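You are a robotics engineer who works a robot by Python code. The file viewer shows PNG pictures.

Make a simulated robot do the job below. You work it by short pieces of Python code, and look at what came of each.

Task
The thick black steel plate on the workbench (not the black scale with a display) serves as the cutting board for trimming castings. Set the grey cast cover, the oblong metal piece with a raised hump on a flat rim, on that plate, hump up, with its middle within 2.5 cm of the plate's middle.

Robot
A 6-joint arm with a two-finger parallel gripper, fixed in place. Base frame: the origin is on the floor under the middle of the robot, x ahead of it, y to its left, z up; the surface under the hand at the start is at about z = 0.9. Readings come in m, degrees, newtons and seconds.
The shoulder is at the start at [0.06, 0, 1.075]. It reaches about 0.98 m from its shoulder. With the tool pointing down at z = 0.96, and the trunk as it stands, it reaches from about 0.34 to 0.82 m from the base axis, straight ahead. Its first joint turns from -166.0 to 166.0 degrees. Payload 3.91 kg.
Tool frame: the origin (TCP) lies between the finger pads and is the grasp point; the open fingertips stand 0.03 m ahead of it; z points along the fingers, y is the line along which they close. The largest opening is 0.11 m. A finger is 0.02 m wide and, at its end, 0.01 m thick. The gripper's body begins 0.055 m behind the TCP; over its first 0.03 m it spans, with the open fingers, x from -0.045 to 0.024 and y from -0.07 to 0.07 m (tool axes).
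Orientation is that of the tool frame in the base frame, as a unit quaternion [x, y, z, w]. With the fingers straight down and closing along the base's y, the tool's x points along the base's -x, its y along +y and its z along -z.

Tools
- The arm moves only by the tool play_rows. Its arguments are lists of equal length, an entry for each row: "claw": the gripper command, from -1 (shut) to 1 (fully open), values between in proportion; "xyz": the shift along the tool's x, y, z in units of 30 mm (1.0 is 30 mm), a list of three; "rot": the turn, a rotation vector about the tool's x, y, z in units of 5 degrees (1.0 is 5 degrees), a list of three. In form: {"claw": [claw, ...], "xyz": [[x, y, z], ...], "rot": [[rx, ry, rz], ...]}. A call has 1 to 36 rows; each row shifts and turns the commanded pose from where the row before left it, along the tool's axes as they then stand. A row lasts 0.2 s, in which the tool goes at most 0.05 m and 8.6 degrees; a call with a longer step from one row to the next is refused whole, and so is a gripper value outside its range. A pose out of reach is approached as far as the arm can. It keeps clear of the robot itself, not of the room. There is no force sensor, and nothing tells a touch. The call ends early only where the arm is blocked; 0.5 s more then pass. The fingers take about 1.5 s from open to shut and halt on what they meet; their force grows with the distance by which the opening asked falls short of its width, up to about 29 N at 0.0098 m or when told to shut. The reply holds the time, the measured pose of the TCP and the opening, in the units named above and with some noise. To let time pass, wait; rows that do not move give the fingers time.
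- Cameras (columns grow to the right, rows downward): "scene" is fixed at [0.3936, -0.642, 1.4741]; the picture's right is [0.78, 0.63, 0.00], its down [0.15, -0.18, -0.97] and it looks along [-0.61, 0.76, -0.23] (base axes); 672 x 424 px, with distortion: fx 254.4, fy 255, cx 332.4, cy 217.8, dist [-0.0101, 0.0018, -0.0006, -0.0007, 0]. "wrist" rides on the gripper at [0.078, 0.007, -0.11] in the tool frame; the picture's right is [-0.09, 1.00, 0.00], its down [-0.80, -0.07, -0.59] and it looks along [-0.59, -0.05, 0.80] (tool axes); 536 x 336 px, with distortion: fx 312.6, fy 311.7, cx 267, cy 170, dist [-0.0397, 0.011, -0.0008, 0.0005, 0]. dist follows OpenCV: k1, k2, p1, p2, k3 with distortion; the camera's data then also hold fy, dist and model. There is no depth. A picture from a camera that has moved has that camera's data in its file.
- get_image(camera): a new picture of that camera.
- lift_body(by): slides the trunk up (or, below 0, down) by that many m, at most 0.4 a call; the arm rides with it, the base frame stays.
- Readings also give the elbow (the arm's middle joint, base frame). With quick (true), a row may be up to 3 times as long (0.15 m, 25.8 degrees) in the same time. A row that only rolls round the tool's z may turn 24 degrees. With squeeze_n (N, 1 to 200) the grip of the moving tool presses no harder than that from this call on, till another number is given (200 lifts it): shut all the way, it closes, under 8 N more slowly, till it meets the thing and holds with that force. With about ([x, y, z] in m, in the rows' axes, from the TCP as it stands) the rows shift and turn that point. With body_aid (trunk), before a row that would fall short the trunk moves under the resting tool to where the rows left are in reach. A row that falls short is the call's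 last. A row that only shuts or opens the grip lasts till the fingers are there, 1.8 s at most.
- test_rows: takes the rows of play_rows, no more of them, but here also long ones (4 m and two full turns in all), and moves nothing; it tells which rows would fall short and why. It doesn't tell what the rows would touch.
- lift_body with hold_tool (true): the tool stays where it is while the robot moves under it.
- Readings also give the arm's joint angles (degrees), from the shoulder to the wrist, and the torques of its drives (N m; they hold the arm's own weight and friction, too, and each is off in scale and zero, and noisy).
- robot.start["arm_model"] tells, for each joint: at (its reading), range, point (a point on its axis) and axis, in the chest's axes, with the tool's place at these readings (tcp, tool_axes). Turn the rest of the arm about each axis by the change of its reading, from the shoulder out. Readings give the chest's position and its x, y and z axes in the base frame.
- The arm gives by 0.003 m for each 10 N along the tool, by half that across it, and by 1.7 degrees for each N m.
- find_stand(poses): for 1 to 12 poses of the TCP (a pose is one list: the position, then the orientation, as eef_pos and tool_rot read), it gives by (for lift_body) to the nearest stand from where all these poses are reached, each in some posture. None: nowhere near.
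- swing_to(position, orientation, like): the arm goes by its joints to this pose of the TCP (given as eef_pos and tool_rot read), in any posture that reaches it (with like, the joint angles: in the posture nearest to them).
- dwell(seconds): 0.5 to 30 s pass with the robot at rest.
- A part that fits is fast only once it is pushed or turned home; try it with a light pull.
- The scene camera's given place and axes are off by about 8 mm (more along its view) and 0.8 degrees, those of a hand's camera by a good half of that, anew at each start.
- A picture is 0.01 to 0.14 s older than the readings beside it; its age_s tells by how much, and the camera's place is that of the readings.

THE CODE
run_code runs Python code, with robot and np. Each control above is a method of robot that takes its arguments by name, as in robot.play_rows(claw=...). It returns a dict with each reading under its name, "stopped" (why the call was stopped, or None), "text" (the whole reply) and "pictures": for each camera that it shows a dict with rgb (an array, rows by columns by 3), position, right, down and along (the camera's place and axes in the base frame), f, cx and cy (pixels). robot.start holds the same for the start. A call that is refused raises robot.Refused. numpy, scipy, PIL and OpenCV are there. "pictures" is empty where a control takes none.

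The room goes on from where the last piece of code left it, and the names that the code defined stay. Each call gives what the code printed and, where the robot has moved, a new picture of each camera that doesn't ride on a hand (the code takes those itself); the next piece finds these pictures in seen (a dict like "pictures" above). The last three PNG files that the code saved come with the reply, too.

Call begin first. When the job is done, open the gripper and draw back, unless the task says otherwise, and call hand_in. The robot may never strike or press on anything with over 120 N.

Request:
begin()

```text
The code runs in /workdir/runs/start0.
t: 0.0
eef_pos: [0.1256, 0.4578, 1.2147]
tool_rot: [0.001, 1.0, 0.0, -0.001]
opening: 0.1101
joint angles: [-81.8, 8.1, 0.0, 94.8, 0.0, 77.1, 81.8]
joint torques: [0.15, -17.49, -0.57, -7.09, 0.06, -0.06, 0.07]
elbow: [0.0684, 0.0944, 1.4665]
trunk travel left (down, up): [-0.5, 0.11]
chest position: [-0.0005, 0.0011, 1.075]
chest axes: [[1.0, -0.0003, 0.0], [0.0003, 1.0, -0.0001], [0.0, 0.0001, 1.0]]
at 0 s; pictures: scene
```

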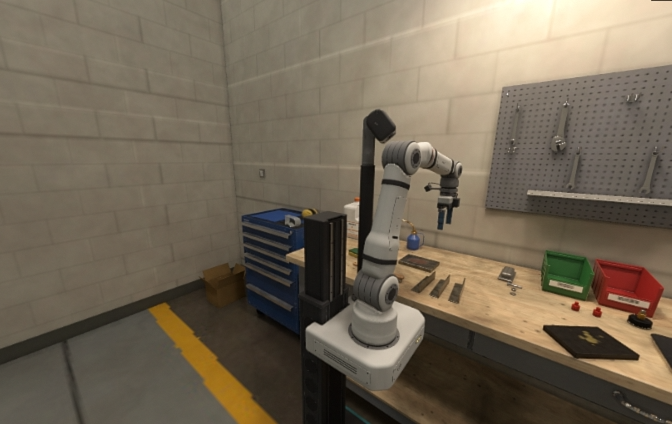

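```python
import cv2
from PIL import Image
print(robot.start.keys())
print(robot.start['arm_model'])
r=robot.get_image(camera='wrist')
print(r['text'])
p=r['pictures']['wrist']
print({k:v for k,v in p.items() if k!='rgb'})
Image.fromarray(p['rgb']).resize((1072,672),Image.LANCZOS).save('w.png')
s=robot.get_image(camera='scene')['pictures']['scene']
print({k:v for k,v in s.items() if k!='rgb'})
Image.fromarray(s['rgb'][190:424,330:672]).resize((342*4,234*4),Image.LANCZOS).save('s.png')
```

```text
dict_keys(['stopped', 'text', 't', 'eef_pos', 'tool_rot', 'opening', 'joint angles', 'joint torques', 'elbow', 'trunk travel left (down, up)', 'chest position', 'chest axes', 'pictures', 'arm_model'])
{'at': [-81.77, 8.09, 0.0, 94.77, -0.01, 77.14, 81.79], 'range': [[-164.0, 164.0], [-84.0, 118.0], [0.0, 0.0], [2.0, 147.0], [-164.0, 164.0], [-115.0, 115.0], [-172.0, 172.0]], 'point': [[0.06, -0.0001, -0.1598], [0.06, -0.0001, 0.0002], [0.0624, 0.0166, 0.119], [0.0734, 0.0926, 0.3909], [0.0912, 0.2152, 0.4014], [0.1263, 0.458, 0.3454], [0.1263, 0.458, 0.2754]], 'axis': [[0.0, 0.0001, -1.0], [-0.9897, 0.1431, 0.0], [0.0, 0.0, 0.0], [-0.9897, 0.1431, 0.0], [0.1395, 0.9649, -0.2225], [-0.9897, 0.1431, -0.0001], [0.0001, 0.0001, -1.0]], 'slides': [False, False, False, False, False, False, False], 'tcp': [0.1263, 0.458, 0.1404], 'tool_axes': [[-1.0, 0.0003, -0.0001], [0.0003, 1.0, 0.0001], [0.0001, 0.0001, -1.0]]}
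taken
{'position': array([0.0484, 0.4654, 1.3259]), 'right': array([ 0.0883,  0.9961, -0.0014]), 'down': array([ 0.8014, -0.0701,  0.594 ]), 'along': array([ 0.5916, -0.0536, -0.8045]), 'f': 312.6, 'cx': 267.0, 'cy': 170.0, 'fy': 311.7, 'dist': array([-0.0397,  0.011 , -0.0008,  0.0005,  0.    ]), 'model': 'radial', 'age_s': 0.052}
{'position': array([ 0.3936, -0.642 ,  1.4741]), 'right': array([0.7797, 0.6261, 0.    ]), 'down': array([ 0.1458, -0.1815, -0.9725]), 'along': array([-0.6089,  0.7583, -0.2328]), 'f': 254.4, 'cx': 332.4, 'cy': 217.8, 'fy': 255.0, 'dist': array([-0.0101,  0.0018, -0.0006, -0.0007,  0.    ]), 'model': 'radial', 'age_s': 0.084}
at 0 s; pictures: w.png, s.png
```

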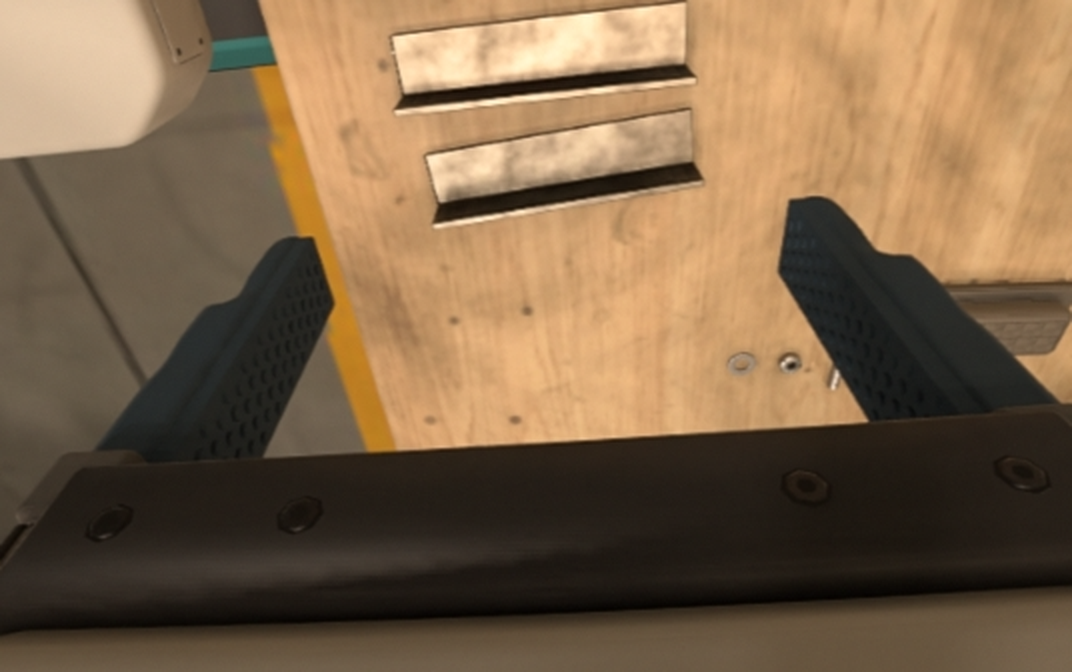

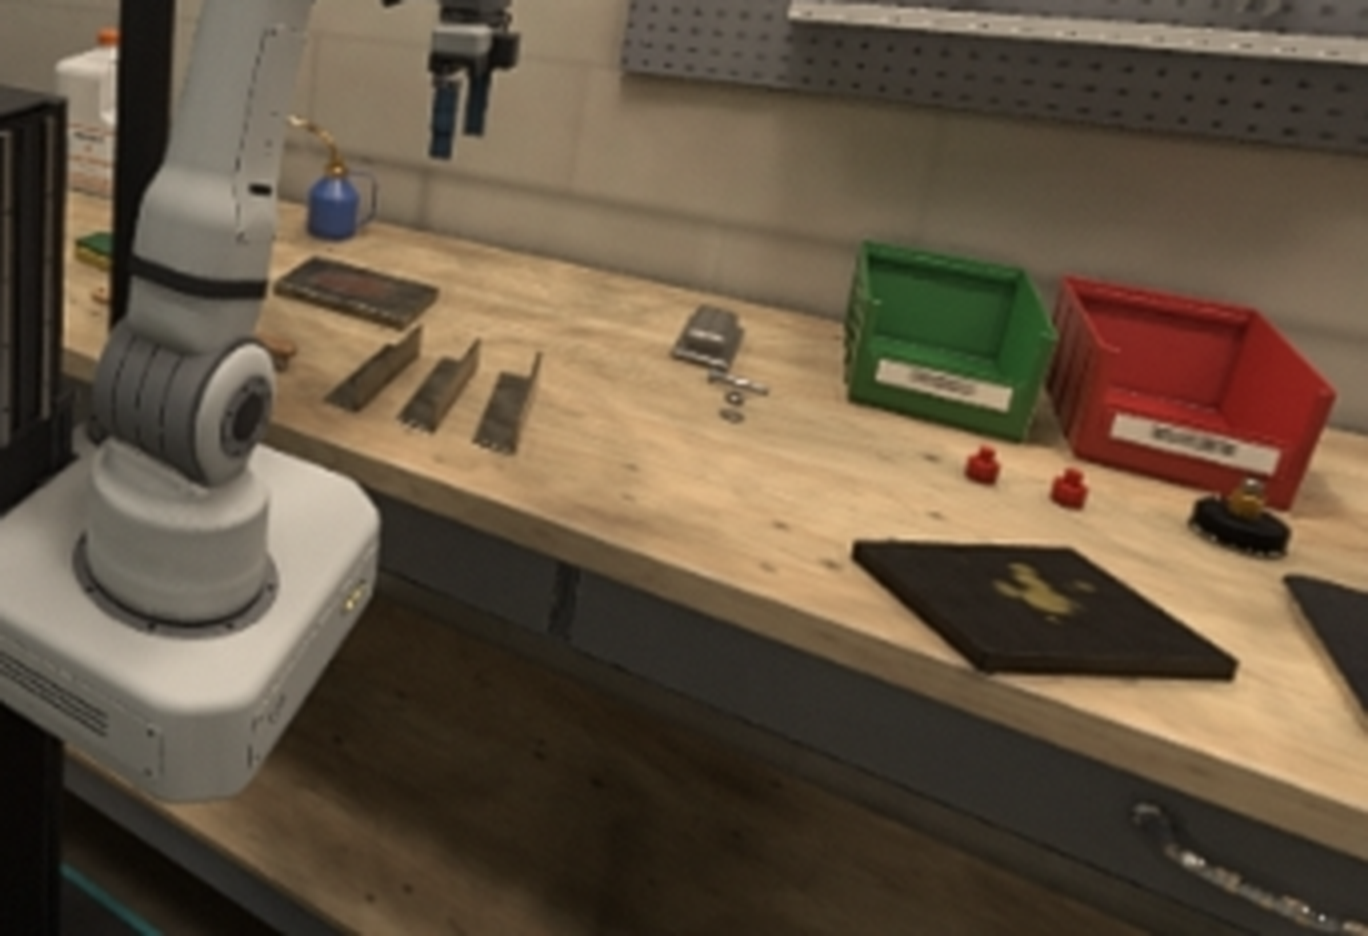

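```python
from scipy.spatial.transform import Rotation as R
def ray(p,u,v):
    K=np.array([[p['f'],0,p['cx']],[0,p['fy'],p['cy']],[0,0,1]])
    x,y=cv2.undistortPoints(np.array([[[u,v]]],float),K,np.array(p['dist']))[0,0]
    d=x*np.array(p['right'])+y*np.array(p['down'])+np.array(p['along'])
    return np.array(p['position']),d/np.linalg.norm(d)
def bp(p,u,v,z=0.9):
    o,d=ray(p,u,v); return o+d*(z-o[2])/d[2]
def proj(p,X):
    K=np.array([[p['f'],0,p['cx']],[0,p['fy'],p['cy']],[0,0,1]])
    X=np.atleast_2d(X)-p['position']
    c=np.stack([X@p['right'],X@p['down'],X@p['along']],1)
    return cv2.projectPoints(c,np.zeros(3),np.zeros(3),K,np.array(p['dist']))[0][:,0]
s0=s;w0=p
for n,(u,v) in dict(cover=(708,340),plateL=(355,290),plate=(1045,605),c1=(855,548),c2=(1070,550),c3=(1235,665),c4=(985,660),right=(1290,580),green=(940,420),red=(1190,480),oil=(333,235),ang=(505,430),wall=(700,290),washer=(733,413)).items():
    print(n,bp(s,330+u/4,190+v/4).round(3))
for n,(u,v) in dict(washer=(740,362),cover=(1020,320),ang=(435,222)).items():
    print(n,bp(p,u/2,v/2).round(3))
```

```text
cover [0.346 0.817 0.9  ]
plateL [-0.059  0.694  0.9  ]
plate [0.609 0.421 0.9  ]
c1 [0.489 0.416 0.9  ]
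c2 [0.636 0.529 0.9  ]
c3 [0.711 0.42  0.9  ]
c4 [0.565 0.311 0.9  ]
right [0.774 0.589 0.9  ]
green [0.562 0.744 0.9  ]
red [0.746 0.748 0.9  ]
oil [-0.167  0.888  0.9  ]
ang [0.2   0.433 0.9  ]
wall [0.321 0.995 0.9  ]
washer [0.386 0.623 0.9  ]
washer [0.401 0.614 0.9  ]
cover [0.377 0.847 0.9  ]
ang [0.246 0.373 0.9  ]
at 0 s; pictures: none, as the robot has not moved
```

```python
state={'r':robot.start,'claw':1.0}
def ori(psi,th=0,roll=0):
    psi,th=np.radians([psi,th])
    z=np.array([np.sin(th)*np.cos(psi),np.sin(th)*np.sin(psi),-np.cos(th)])
    x=-np.array([np.cos(th)*np.cos(psi),np.cos(th)*np.sin(psi),np.sin(th)])
    return R.from_matrix(np.stack([x,np.cross(z,x),z],1))*R.from_euler('z',roll,degrees=True)
def cur():
    r=state['r']; return np.array(r['eef_pos']),R.from_quat(r['tool_rot'])
def rows(pos,Rt,step=0.03,ang=6,claw=None,start=None):
    p0,R0=start if start else cur()
    pos=np.array(pos,float)
    rv=(R0.inv()*Rt).as_rotvec()
    n=int(max(1,np.ceil(np.linalg.norm(pos-p0)/step),np.ceil(np.degrees(np.linalg.norm(rv))/ang)))
    xyz=[];rot=[]
    for i in range(n):
        Ri=R0*R.from_rotvec(rv*i/n)
        xyz.append((Ri.inv().apply((pos-p0)/n)/0.03).tolist()); rot.append((np.degrees(rv)/n/5).tolist())
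    c=state['claw'] if claw is None else claw
    return dict(claw=[c]*n,xyz=xyz,rot=rot)
def show(r):
    print('t',r['t'],'pos',np.round(r['eef_pos'],4),'q',np.round(r['tool_rot'],3),'open',r['opening'],'stopped',r['stopped'],'\n  J',r['joint angles'],'T',r['joint torques'])
def move(pos,Rt,step=0.03,ang=6,claw=None,**kw):
    a=rows(pos,Rt,step,ang,claw)
    if claw is not None: state['claw']=claw
    for i in range(0,len(a['claw']),36):
        r=robot.play_rows(**{k:v[i:i+36] for k,v in a.items()},**kw); state['r']=r
        if r['stopped']: print(r['text']); break
    show(r); return r
pics={}
def snap(name,cam='wrist',k=2):
    p=robot.get_image(camera=cam)['pictures'][cam]; pics[name]=p
    h,w=p['rgb'].shape[:2]
    im=Image.fromarray(p['rgb']).resize((w*k,h*k),Image.LANCZOS)
    im.save(name+'.png'); return p
print(robot.test_rows(**rows([0.2,0.55,1.22],ori(70)))['text'])
move([0.2,0.55,1.22],ori(70))
snap('a1')
```

```text
every row is in reach
t 3.0 pos [0.2011 0.5496 1.2205] q [-0.573  0.82  -0.001 -0.001] open 0.1101 stopped None 
  J [-75.6, 23.9, 0.0, 71.9, 0.0, 84.4, 5.7] T [-0.01, -24.67, -0.57, -6.86, -0.08, -0.17, 0.1]
at 3 s; pictures: scene, a1.png
```

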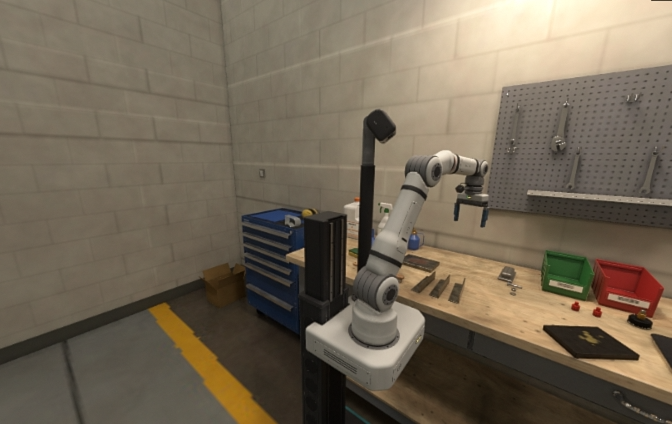

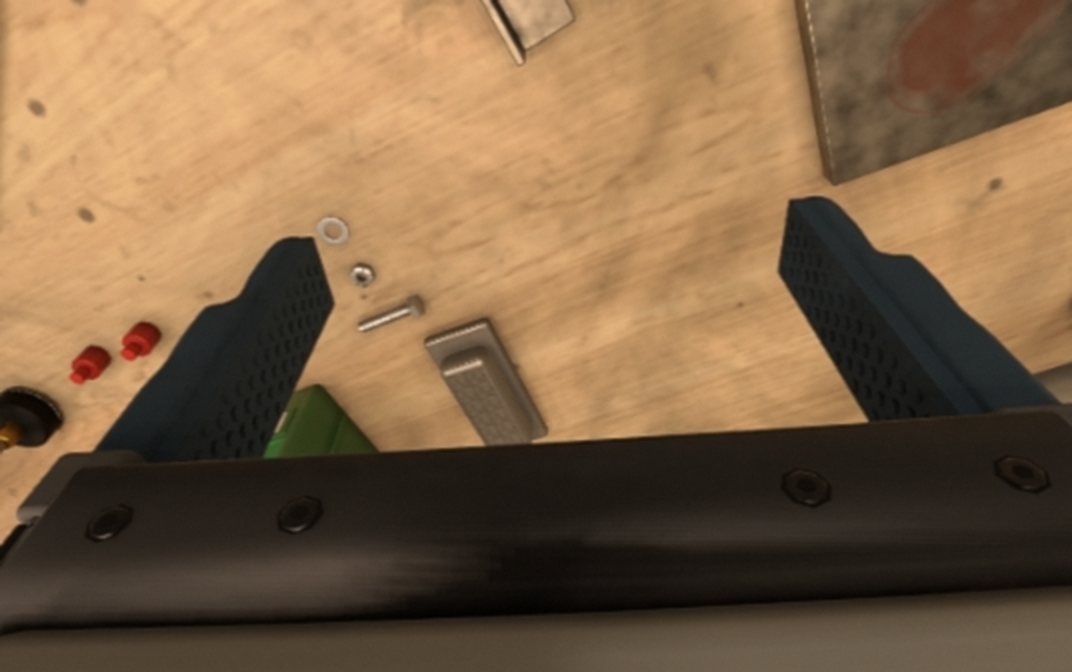

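```python
move([0.02,0.56,1.2],ori(95,5))
snap('a2')
move([0.42,0.33,1.2],ori(30,0))
snap('a3')
move([0.6,0.40,1.2],ori(35,10))
snap('a4')
```

```text
t 4.8 pos [0.0204 0.5618 1.2016] q [ 0.737 -0.675 -0.031 -0.032] open 0.1101 stopped None 
  J [-94.1, 20.2, 0.0, 80.6, -0.2, 74.0, -0.9] T [0.45, -22.51, -0.49, -7.32, 0.1, -0.09, 0.01]
t 8.6 pos [0.42  0.328 1.196] q [-0.261  0.965  0.003  0.   ] open 0.1101 stopped None 
  J [-42.3, 11.7, 0.0, 93.1, 0.3, 75.1, 12.0] T [0.06, -18.62, -0.66, -7.25, 0.11, 0.02, 0.03]
t 10.5 pos [0.6    0.4015 1.1996] q [-0.299  0.951  0.022  0.081] open 0.1101 stopped None 
  J [-36.9, 36.4, 0.0, 55.2, -0.7, 78.8, 2.1] T [0.36, -29.48, -0.52, -6.99, -0.1, -0.32, 0.07]
at 11 s; pictures: scene, a2.png, a3.png, a4.png
```

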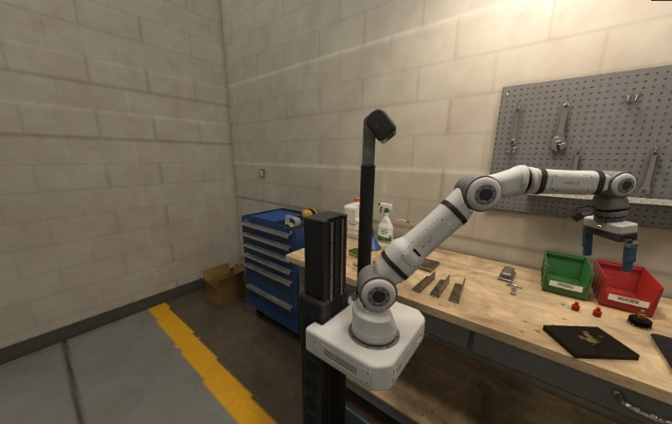

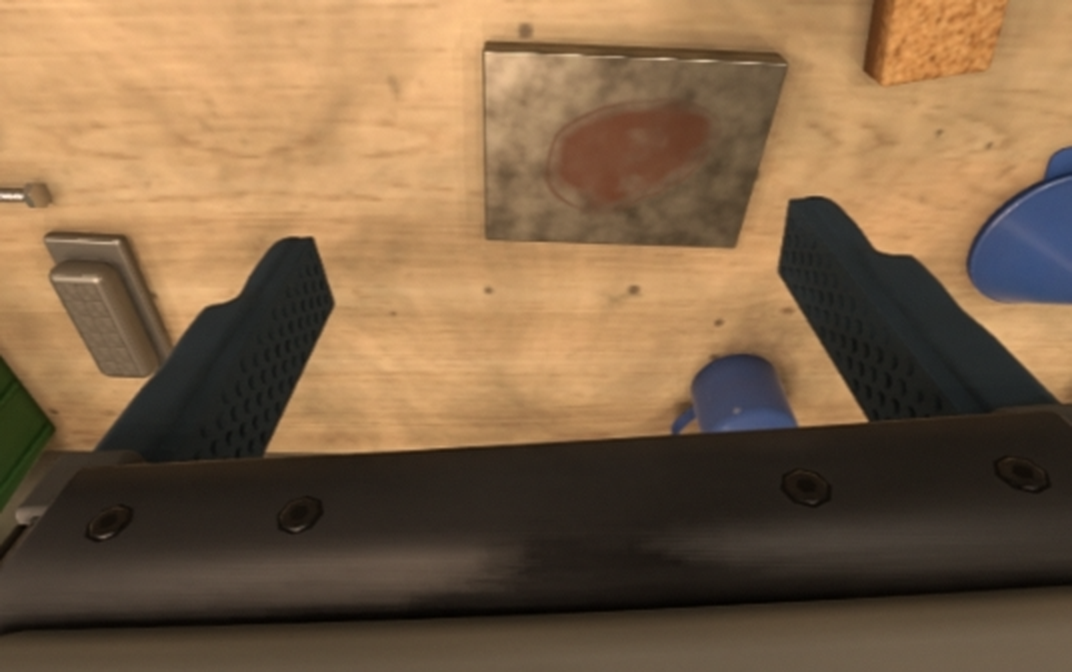

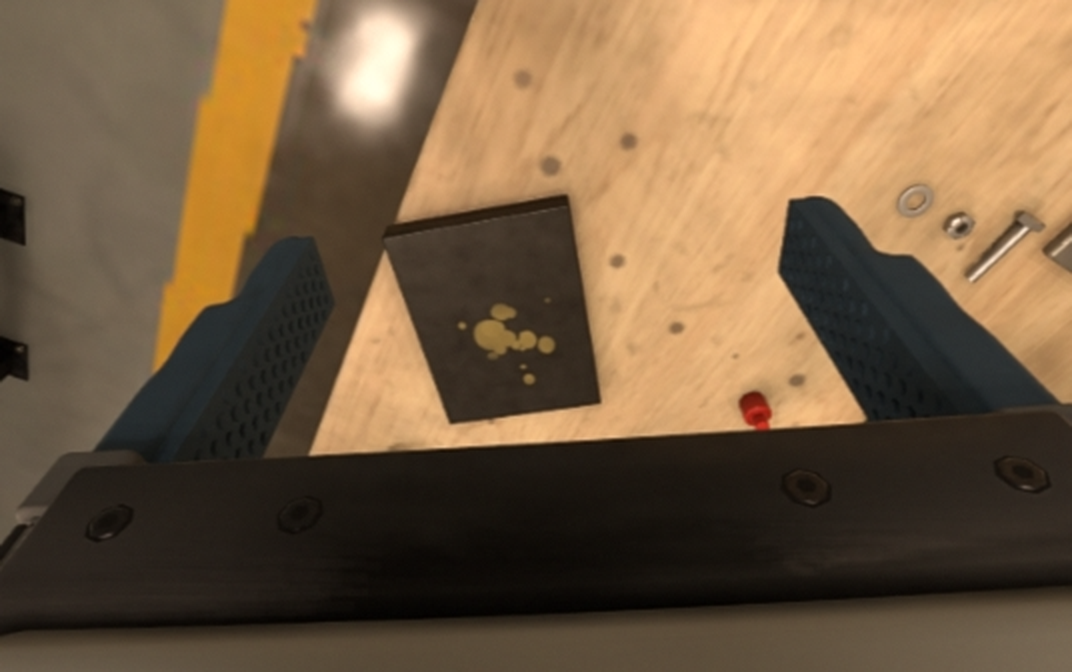

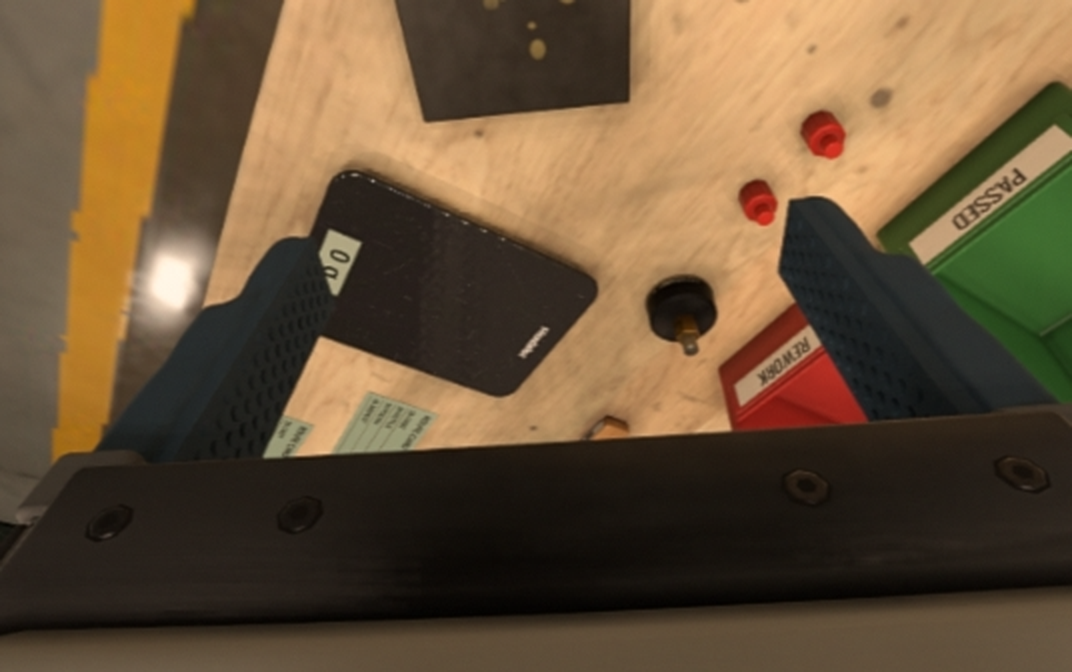

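```python
move([0.55,0.38,1.12],ori(35,-8))
snap('b1')
move([0.50,0.36,1.06],ori(35,5))
snap('b2')
```

```text
t 12.0 pos [0.5491 0.379  1.1215] q [-0.298  0.952 -0.018 -0.064] open 0.1101 stopped None 
  J [-37.5, 38.0, 0.0, 64.3, 0.7, 85.2, 2.6] T [0.22, -29.39, -0.62, -7.24, -0.01, 0.21, 0.05]
t 13.0 pos [0.5004 0.3614 1.0589] q [-0.302  0.952  0.013  0.04 ] open 0.1101 stopped None 
  J [-39.4, 26.5, 0.0, 93.7, -0.5, 54.8, 4.5] T [0.03, -25.79, -0.46, -6.81, 0.11, -0.08, 0.05]
at 13 s; pictures: scene, b1.png, b2.png
```

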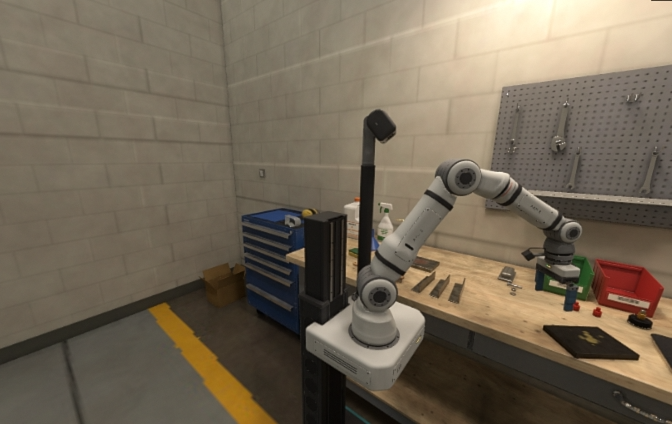

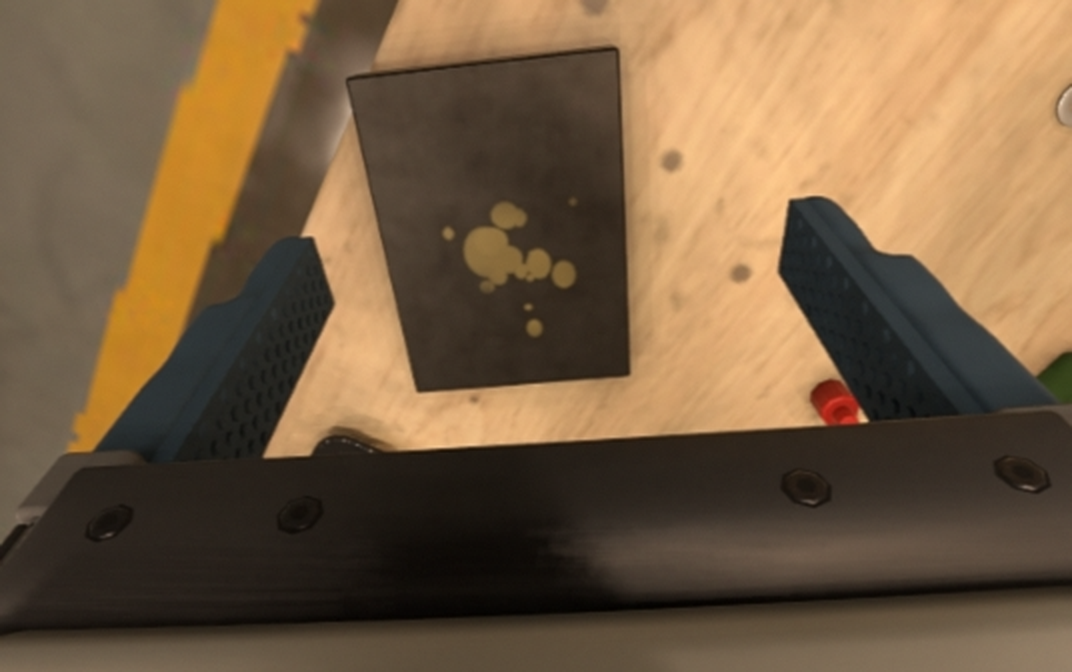

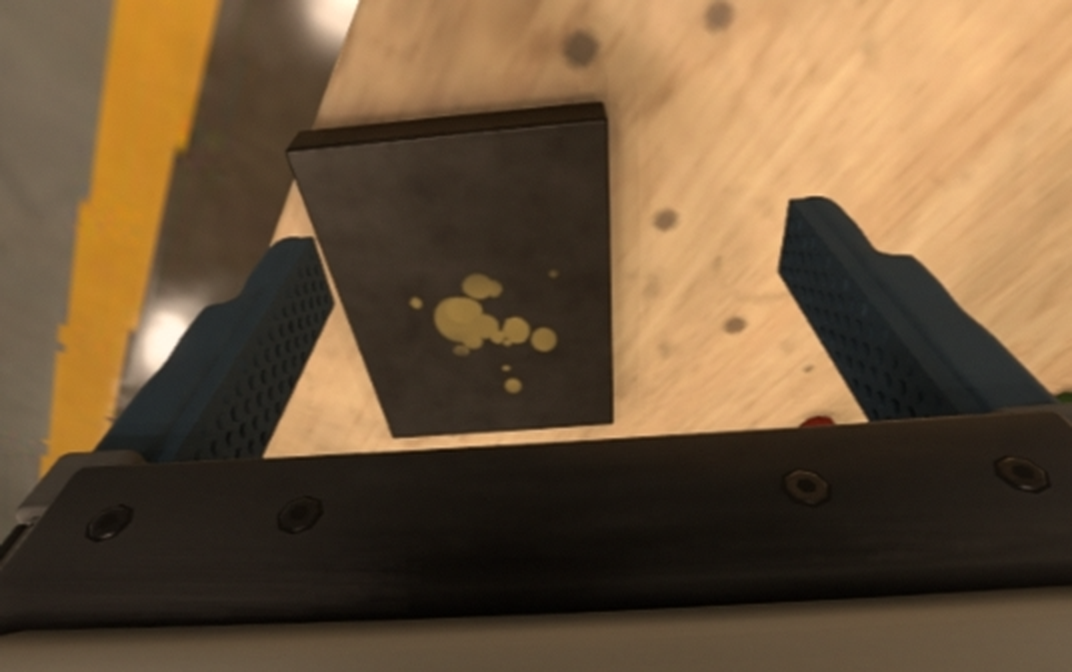

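```python
def tri(obs,k=2):
    A=np.zeros((3,3));b=np.zeros(3);L=[]
    for n,(u,v) in obs.items():
        o,d=ray(pics[n],(u+.5)/k-.5,(v+.5)/k-.5); M=np.eye(3)-np.outer(d,d);A+=M;b+=M@o;L.append((M,o))
    X=np.linalg.solve(A,b)
    return X,[round(float(np.linalg.norm(M@(X-o)))*1000,1) for M,o in L]
C=[]
for o in [dict(a3=(384,238),b1=(348,79),b2=(288,152)),dict(a3=(568,205),b1=(618,49),b2=(607,120)),dict(a3=(600,402),b1=(630,374),b2=(613,422),a4=(629,101)),dict(a3=(450,423),b1=(417,391),b2=(393,437),a4=(425,121))]:
    X,e=tri(o);C.append(X);print(X.round(4),e)
C=np.array(C);print(C.mean(0),[np.linalg.norm(C[i]-C[i-1]).round(4) for i in range(4)])
for o in [dict(a3=(529,379),b1=(534,328),b2=(513,385),a4=(538,48)),dict(a3=(617,261),b1=(671,160),b2=(665,219)),dict(a3=(676,328),b1=(740,273),b2=(735,325)),dict(a3=(551,165),b2=(580,48)),dict(a3=(915,200),a1=(333,230))]:
    X,e=tri(o);print(X.round(4),e)
for o in [dict(a1=(425,343),a2=(45,238)),dict(a1=(488,321),a2=(124,238))]:
    X,e=tri(o);print(X.round(4),e)
print(bp(pics['a1'],547/2,432/2,0.905))
```

```text
[0.5684 0.2859 0.9224] [1.1, 0.3, 1.2]
[0.4937 0.389  0.9238] [1.2, 0.4, 1.2]
[0.6376 0.492  0.9237] [1.4, 1.1, 1.5, 0.8]
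[0.7126 0.3881 0.923 ] [1.1, 0.7, 1.3, 1.0]
[0.60306465 0.38876198 0.92322739] [np.float64(0.1767), np.float64(0.1274), np.float64(0.1769), np.float64(0.1281)]
[0.6375 0.4269 0.9262] [1.3, 1.2, 1.6, 1.2]
[0.5247 0.4456 0.9049] [1.1, 0.3, 1.3]
[0.5571 0.5176 0.9057] [1.2, 0.4, 1.4]
[0.4768 0.3673 0.9178] [0.1, 0.1]
[0.3939 0.6039 0.9111] [0.7, 0.7]
[0.3861 0.7214 0.9092] [2.2, 2.2]
[0.3291 0.7256 0.9049] [2.9, 2.9]
[0.33803179 0.86734244 0.905     ]
at 13 s; pictures: none, as the robot has not moved
```

```python
move([0.45,0.45,1.13],ori(55,10))
a=rows([0.33,0.68,1.12],ori(80,15));print(robot.test_rows(**a)['text'])
move([0.33,0.68,1.12],ori(80,15))
snap('c1')
a=rows([0.35,0.70,1.04],ori(85,20));print(robot.test_rows(**a)['text'])
for th in (20,25,30,35,40,45):
  for y in (0.77,0.795):
    print(th,y,robot.find_stand(poses=[[0.362,y,0.935]+ori(86,th).as_quat().tolist()])['text'])
```

```text
t 14.6 pos [0.4501 0.4487 1.1293] q [-0.461  0.883  0.039  0.076] open 0.1101 stopped None 
  J [-48.7, 24.3, 0.0, 86.0, 1.1, 60.0, -6.9] T [0.21, -24.51, -0.41, -7.11, 0.02, -0.29, 0.04]
every row is in reach
t 16.8 pos [0.3302 0.6798 1.1231] q [-0.638  0.759  0.085  0.102] open 0.1101 stopped None 
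  J [-67.5, 44.6, 0.0, 53.4, 3.4, 67.1, -13.5] T [0.51, -31.95, -0.51, -6.94, 0.18, -0.45, 0.02]
every row is in reach
20 0.77 by: None
20 0.795 by: None
25 0.77 by: None
25 0.795 by: None
30 0.77 by: 0.0
30 0.795 by: None
35 0.77 by: 0.0
35 0.795 by: None
40 0.77 by: 0.0
40 0.795 by: 0.0
45 0.77 by: 0.0
45 0.795 by: 0.0
at 17 s; pictures: scene, c1.png
```

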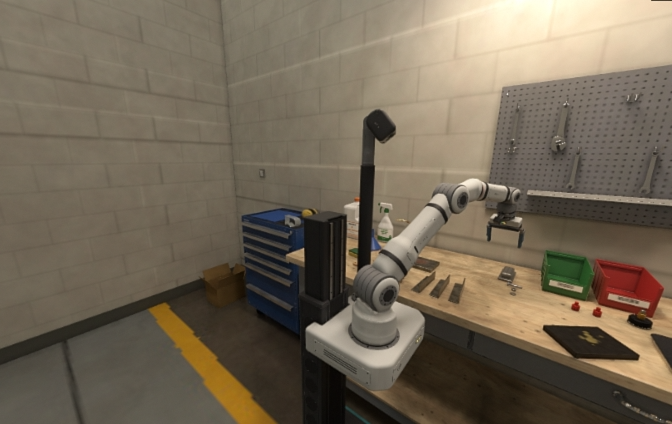

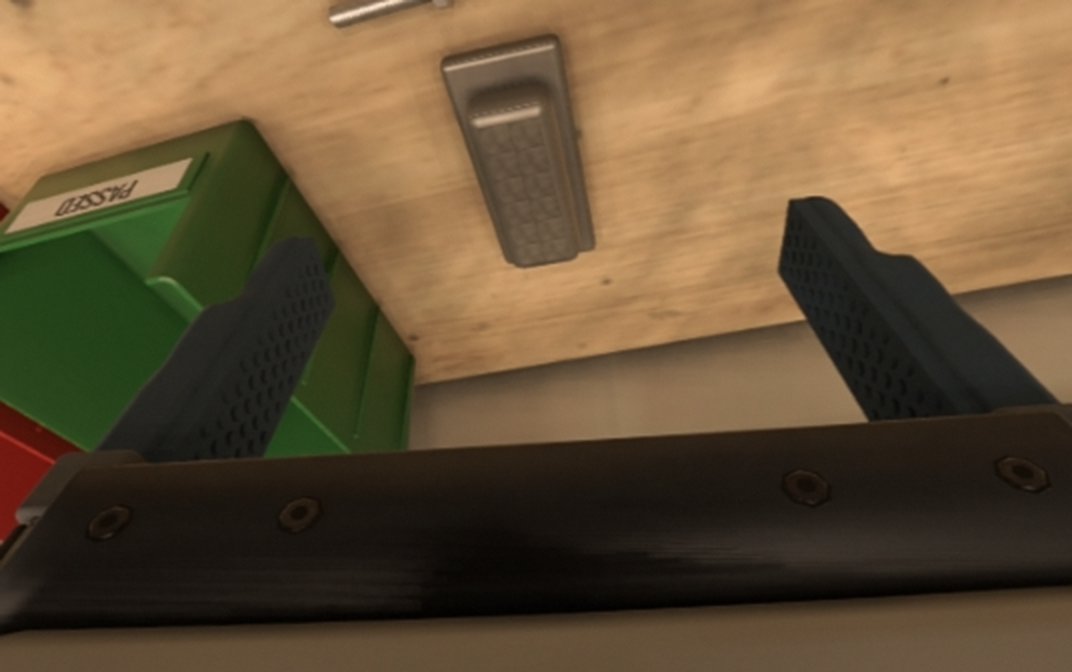

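```python
move([0.35,0.70,1.04],ori(85,20))
snap('c2')
move([0.27,0.74,1.06],ori(60,18))
snap('c3')
def crop(n,box,k=6,out=None):
    x0,y0,x1,y1=box
    Image.fromarray(pics[n]['rgb'][y0:y1,x0:x1]).resize(((x1-x0)*k,(y1-y0)*k),Image.BICUBIC).save(out or n+'_c.png')
```

```text
t 17.9 pos [0.3498 0.6993 1.037 ] q [-0.664  0.727  0.118  0.128] open 0.1101 stopped None 
  J [-65.7, 49.2, 0.0, 58.7, 8.1, 53.4, -22.8] T [-0.03, -33.7, -0.46, -6.86, 0.06, -0.45, 0.08]
t 19.4 pos [0.2707 0.741  1.0609] q [-0.492  0.857  0.077  0.136] open 0.1101 stopped None 
  J [-75.4, 52.1, 0.0, 49.2, -5.4, 61.4, 17.5] T [0.0, -34.96, -0.53, -7.2, 0.06, -0.51, 0.0]
at 19 s; pictures: scene, c2.png, c3.png
```

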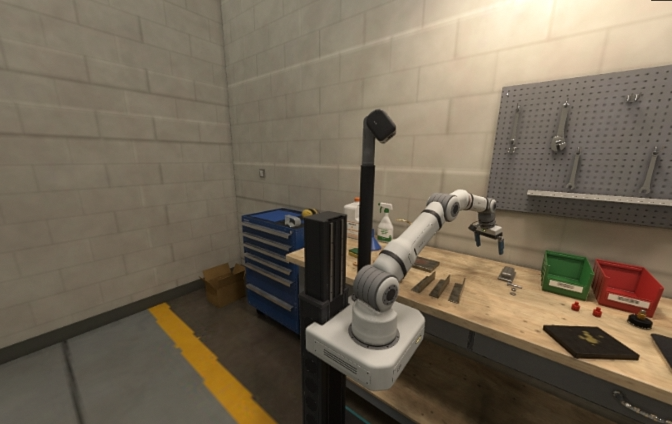

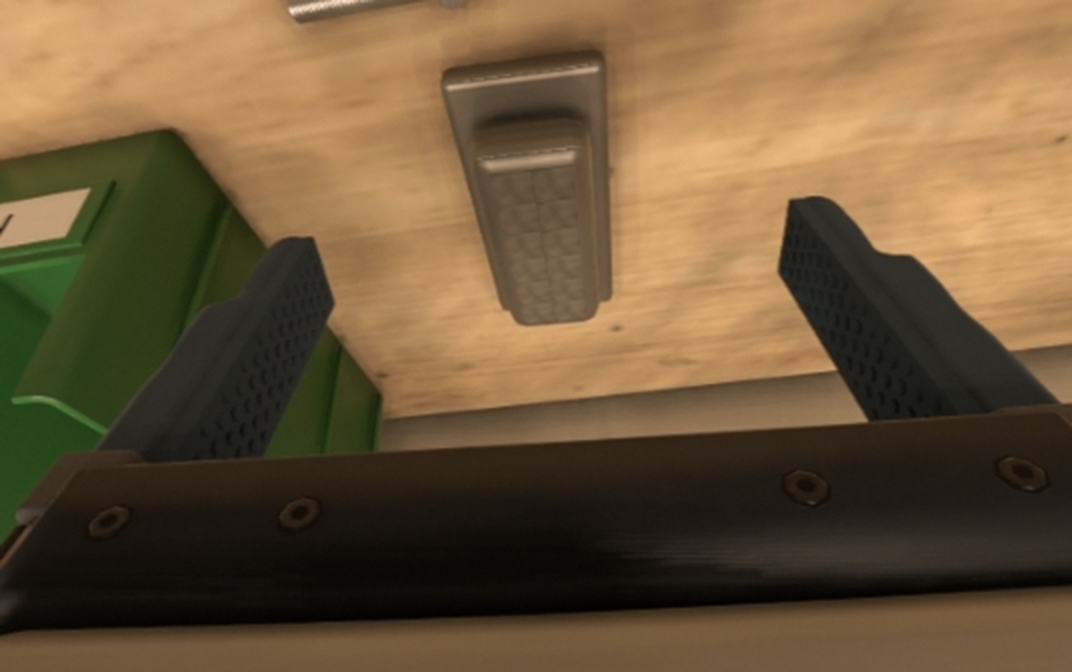

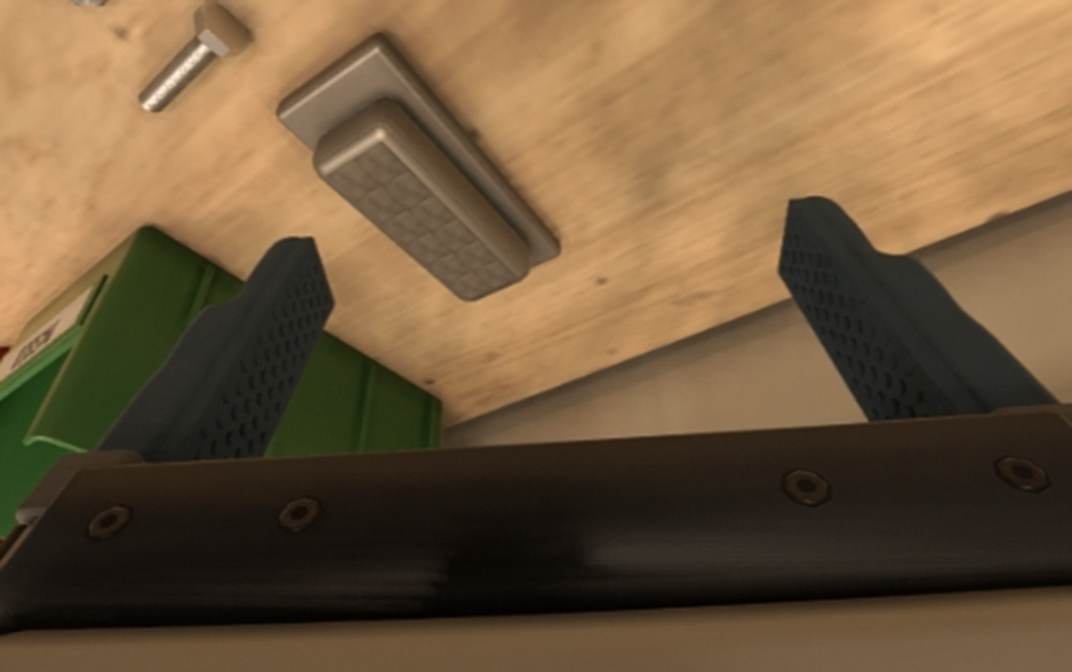

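```python
for n,o in dict(
 rimNR=dict(a1=(425,343),a2=(45,238),c1=(442,68),c2=(443,85),c3=(277,112)),
 rimNL=dict(a1=(488,321),a2=(124,238),c1=(557,42),c2=(604,64),c3=(379,45)),
 rimFL=dict(a1=(547,434),c1=(594,249),c2=(610,300),c3=(557,254)),
 humpNR=dict(a1=(445,377),c1=(473,126),c2=(483,169),c3=(322,174)),
 humpNL=dict(a1=(481,363),c1=(539,113),c2=(575,161),c3=(382,137)),
 humpFR=dict(c1=(516,266),c2=(520,324),c3=(468,300)),
 knot=dict(c1=(606,282),c2=(616,328),c3=(601,281)),
 knot2=dict(c1=(414,338),c2=(381,375),c3=(429,381)),
 boltend=dict(a1=(360,328),c1=(333,19),c2=(293,14),c3=(146,104)),
 green=dict(a1=(316,384),c1=(247,120),c2=(170,129),c3=(149,226)),
 wall=dict(c1=(415,385),c2=(383,419),c3=(442,429)),
 ).items():
    X,e=tri(o);print(n,X.round(4),e)
```

```text
rimNR [0.3844 0.7203 0.9101] [2.7, 1.9, 0.6, 0.2, 1.2]
rimNL [0.3266 0.7234 0.9094] [2.6, 3.5, 0.8, 1.1, 1.8]
rimFL [0.3341 0.8581 0.9149] [1.6, 1.2, 0.5, 0.4]
humpNR [0.3742 0.7418 0.9355] [3.3, 2.0, 1.2, 0.4]
humpNL [0.3407 0.7427 0.9366] [1.7, 1.8, 0.6, 0.6]
humpFR [0.3802 0.8414 0.9337] [1.7, 1.0, 0.8]
knot [0.3326 0.9038 0.9018] [0.9, 0.4, 0.6]
knot2 [0.4899 0.9275 0.8998] [0.9, 0.9, 0.4]
boltend [0.4255 0.6856 0.9088] [2.3, 1.7, 0.3, 1.0]
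green [0.5035 0.7258 0.8982] [3.0, 2.3, 1.0, 0.7]
wall [0.4982 0.9543 0.9229] [1.2, 3.3, 2.2]
at 19 s; pictures: none, as the robot has not moved
```

```python
cc=np.array([0.3595,0.791]);cpsi=87
def model(c,psi,z0=0.9):
    u=np.array([np.cos(np.radians(psi)),np.sin(np.radians(psi)),0]);v=np.array([-u[1],u[0],0]);o=np.array([c[0],c[1],z0])
    out=[]
    for L,W,h in((0.069,0.029,0.010),(0.053,0.021,0.010),(0.053,0.021,0.036)):
        out.append(np.array([o+a*L*u+b*W*v+[0,0,h] for a,b in((1,1),(1,-1),(-1,-1),(-1,1))]))
    return out
def overlay(n,polys,k=3):
    p=pics[n];im=cv2.resize(p['rgb'],None,fx=k,fy=k,interpolation=cv2.INTER_CUBIC)
    for P in polys:
        q=(proj(p,P)+.5)*k-.5
        cv2.polylines(im,[np.round(q).astype(np.int32)],True,(0,255,0),1)
    Image.fromarray(im).save(n+'_o.png')
Rg=ori(cpsi,40)
G=np.array([0.3588,0.7775,0.943])
pre=G+np.array([-0.001,-0.02,0.055])
print(robot.test_rows(**rows(pre,Rg))['text'])
print(robot.test_rows(**rows(G,Rg))['text'])
move([0.345,0.74,1.04],ori(83,35))
move(pre,Rg,step=0.02)
robot.dwell(seconds=0.5)
snap('d1');overlay('d1',model(cc,cpsi),2);overlay('c3',model(cc,cpsi),2)
```

```text
every row is in reach
every row is in reach
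t 21.0 pos [0.344  0.7402 1.0397] q [-0.633  0.714  0.2    0.223] open 0.1101 stopped None 
  J [-66.5, 48.1, 0.0, 64.3, 16.9, 35.0, -27.7] T [0.09, -34.24, -0.49, -7.11, 0.13, -0.79, 0.08]
t 22.0 pos [0.3566 0.7576 0.9997] q [-0.648  0.68   0.235  0.249] open 0.1101 stopped None 
  J [-65.1, 52.9, 0.0, 63.3, 29.4, 29.1, -43.4] T [0.35, -35.02, -0.48, -7.05, 0.34, -0.77, 0.05]
at 23 s; pictures: scene, d1.png, d1_o.png, c3_o.png
```

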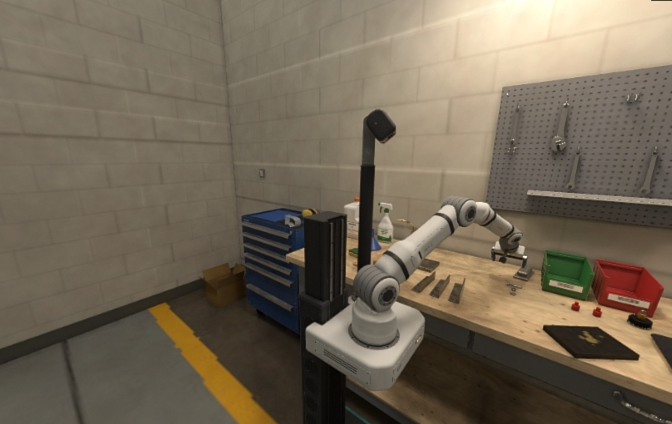

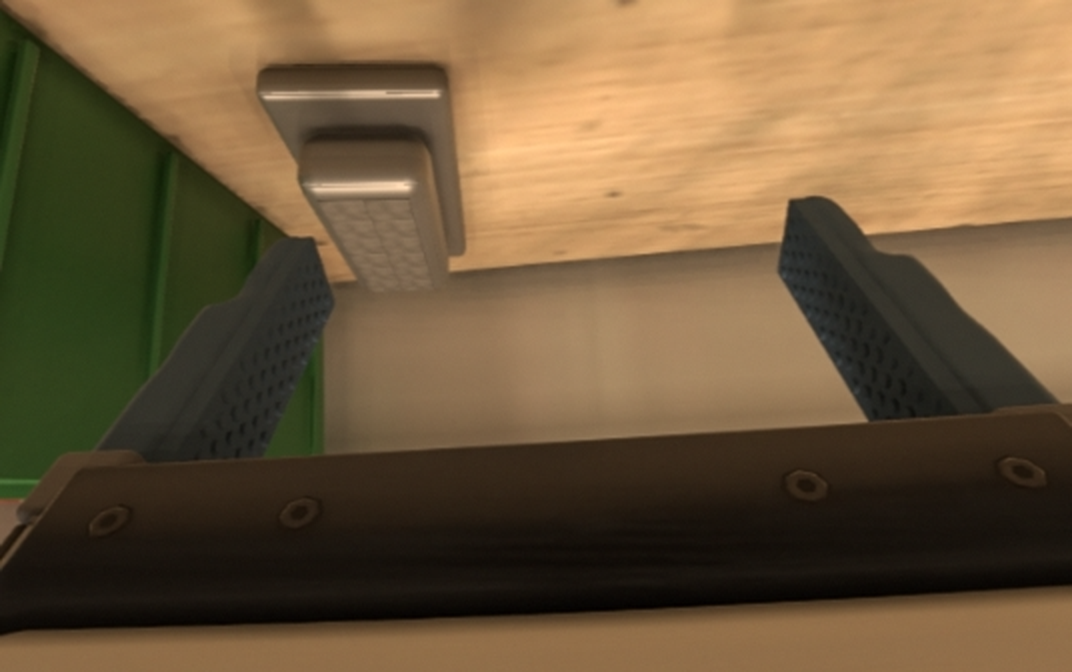

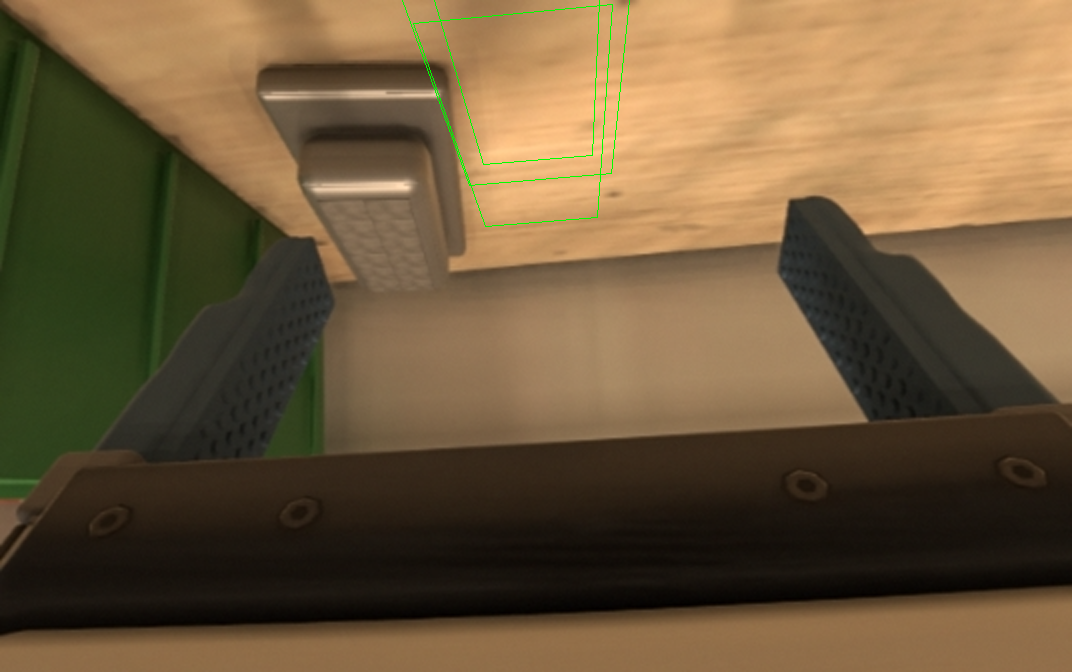

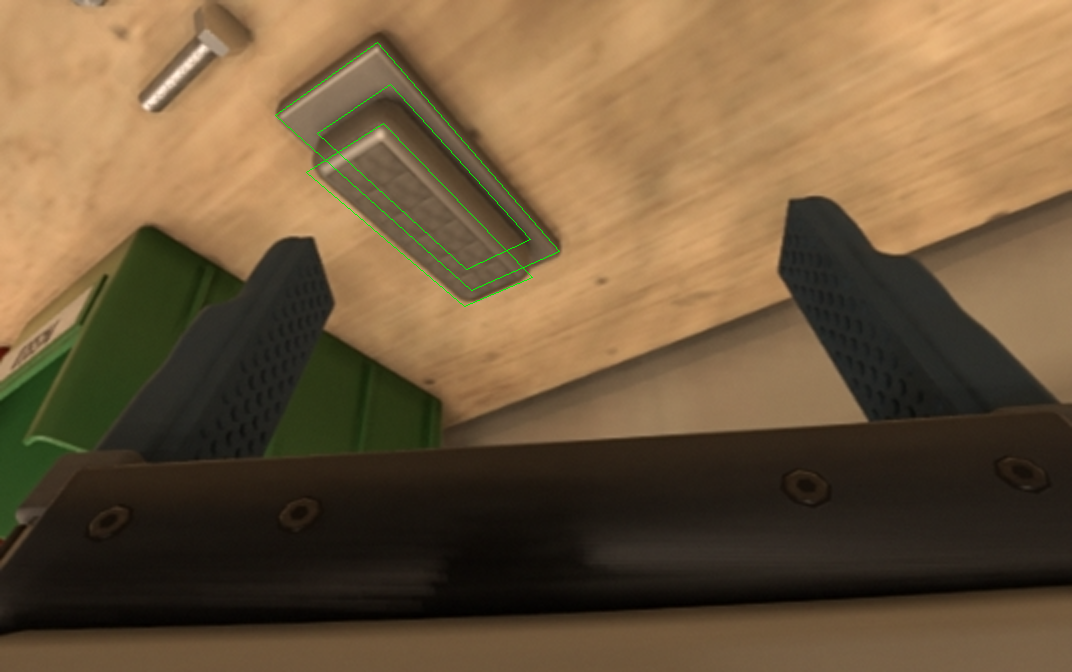

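```python
print('knot proj',(proj(pics['d1'],[0.3326,0.9038,0.9018])+.5)*2-.5)
for n,uv,z in(('rimNR',(258,95),0.91),('rimNL',(446,95),0.91),('rimFL',(465,254),0.91)):
    print(n,bp(pics['d1'],uv[0]/2,uv[1]/2,z).round(4))
s1=snap('s1','scene',1)
A=np.hstack([s0['rgb'][230:310,470:570],s1['rgb'][230:310,470:570]])
Image.fromarray(A).resize((1400,560),Image.BICUBIC).save('cmp.png')
robot.dwell(seconds=2)
snap('d2')
```

```text
knot proj [[612.81497032 200.54515129]]
rimNR [0.4428 0.7867 0.91  ]
rimNL [0.386  0.7986 0.91  ]
rimFL [0.4109 0.9337 0.91  ]
at 25 s; pictures: scene, s1.png, cmp.png, d2.png
```

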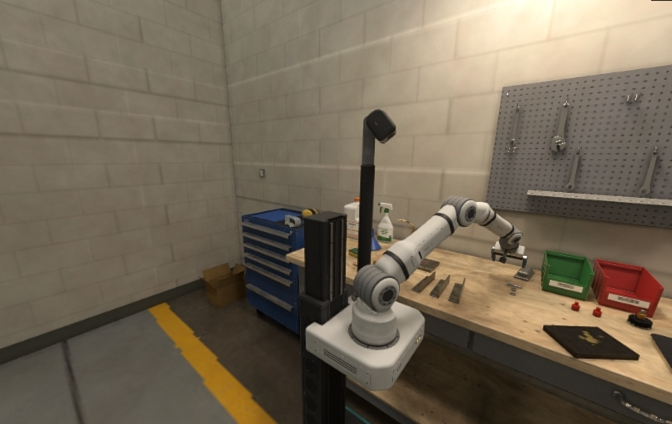

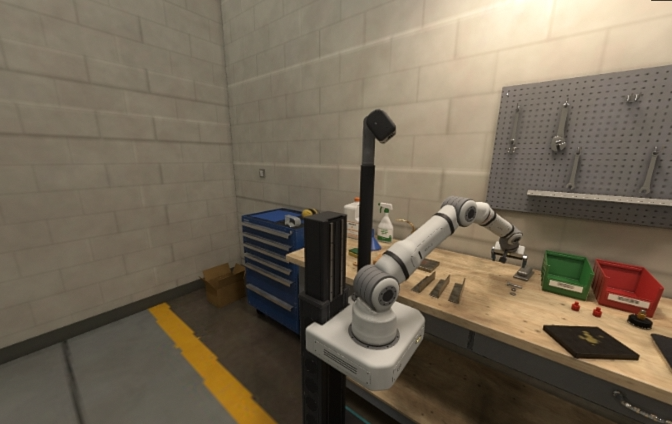

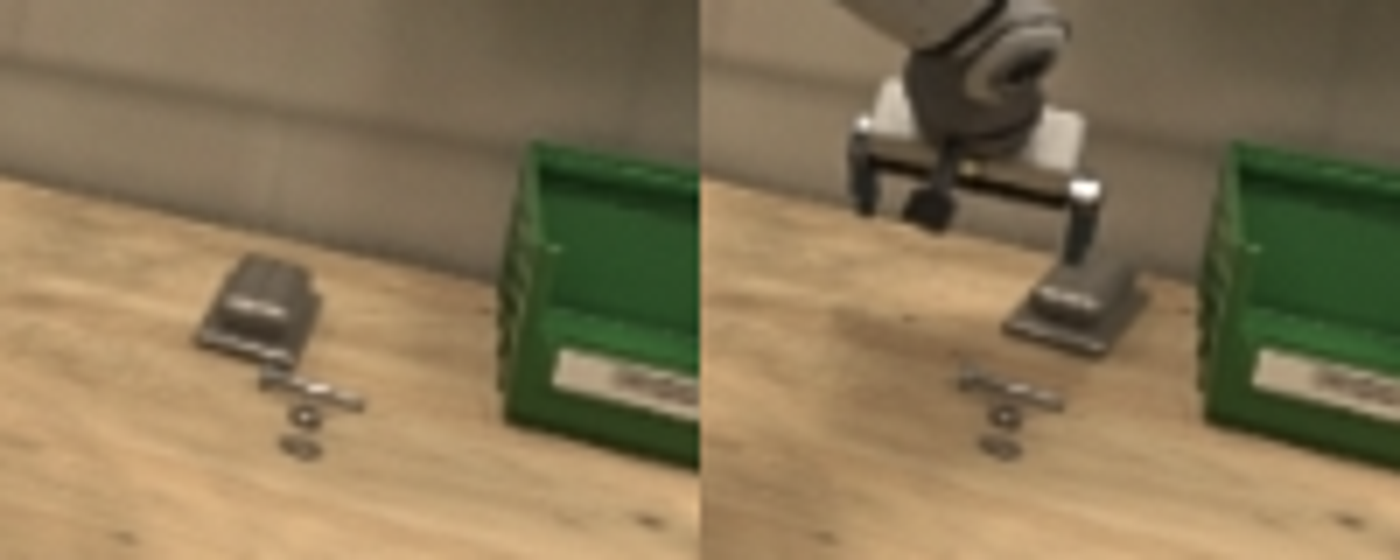

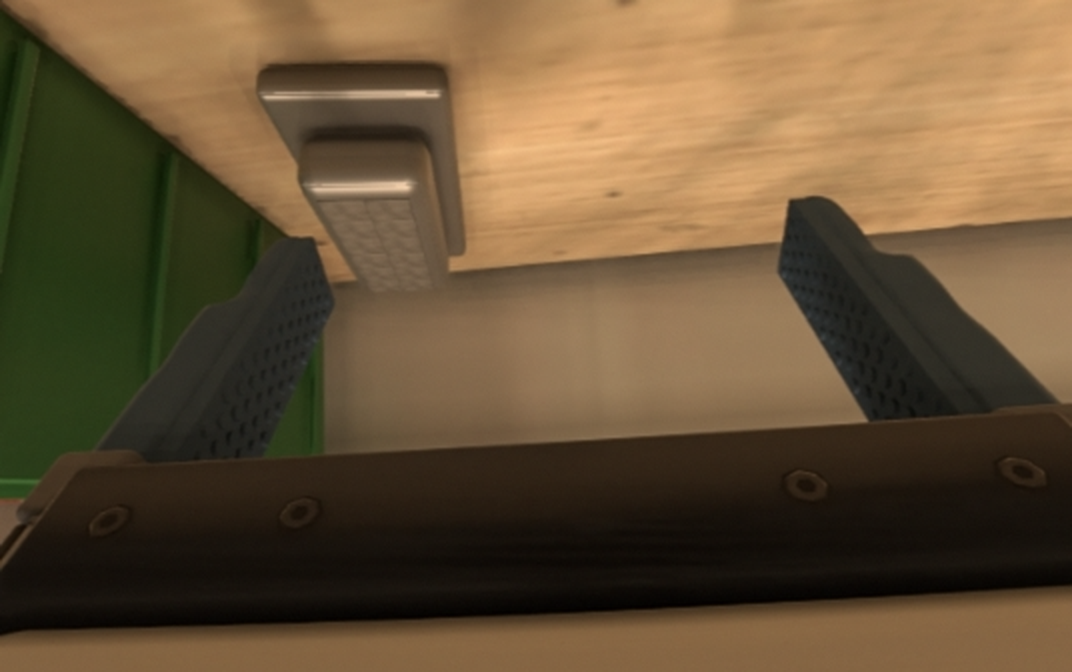

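```python
move([0.37,0.74,1.07],ori(75,25),step=0.02)
robot.dwell(seconds=0.5);snap('e1')
move([0.40,0.76,1.04],ori(79,36),step=0.02)
robot.dwell(seconds=0.5);snap('e2')
for th in (40,45,50,55,60):
  for back in (0.02,0.035,0.05):
    u=np.array([np.cos(np.radians(79)),np.sin(np.radians(79))]);q=np.array([0.426,0.858])-back*u
    print(th,back,robot.find_stand(poses=[[q[0],q[1],0.938]+ori(79,th).as_quat().tolist()])['text'])
```

```text
t 25.8 pos [0.3724 0.7406 1.0686] q [-0.594  0.775  0.131  0.171] open 0.1101 stopped None 
  J [-66.3, 54.2, 0.0, 45.3, 4.2, 55.9, -10.2] T [0.27, -35.21, -0.58, -7.72, 0.0, -0.67, 0.08]
t 27.4 pos [0.4003 0.7612 1.0403] q [-0.604  0.734  0.197  0.241] open 0.1101 stopped None 
  J [-63.7, 55.0, 0.0, 51.3, 14.2, 39.2, -23.5] T [0.24, -35.86, -0.57, -7.35, 0.17, -0.83, 0.1]
40 0.02 by: None
40 0.035 by: None
40 0.05 by: None
45 0.02 by: None
45 0.035 by: None
45 0.05 by: None
50 0.02 by: None
50 0.035 by: None
50 0.05 by: 0.0
55 0.02 by: None
55 0.035 by: None
55 0.05 by: 0.0
60 0.02 by: None
60 0.035 by: 0.0
60 0.05 by: 0.0
at 28 s; pictures: scene, e1.png, e2.png
```

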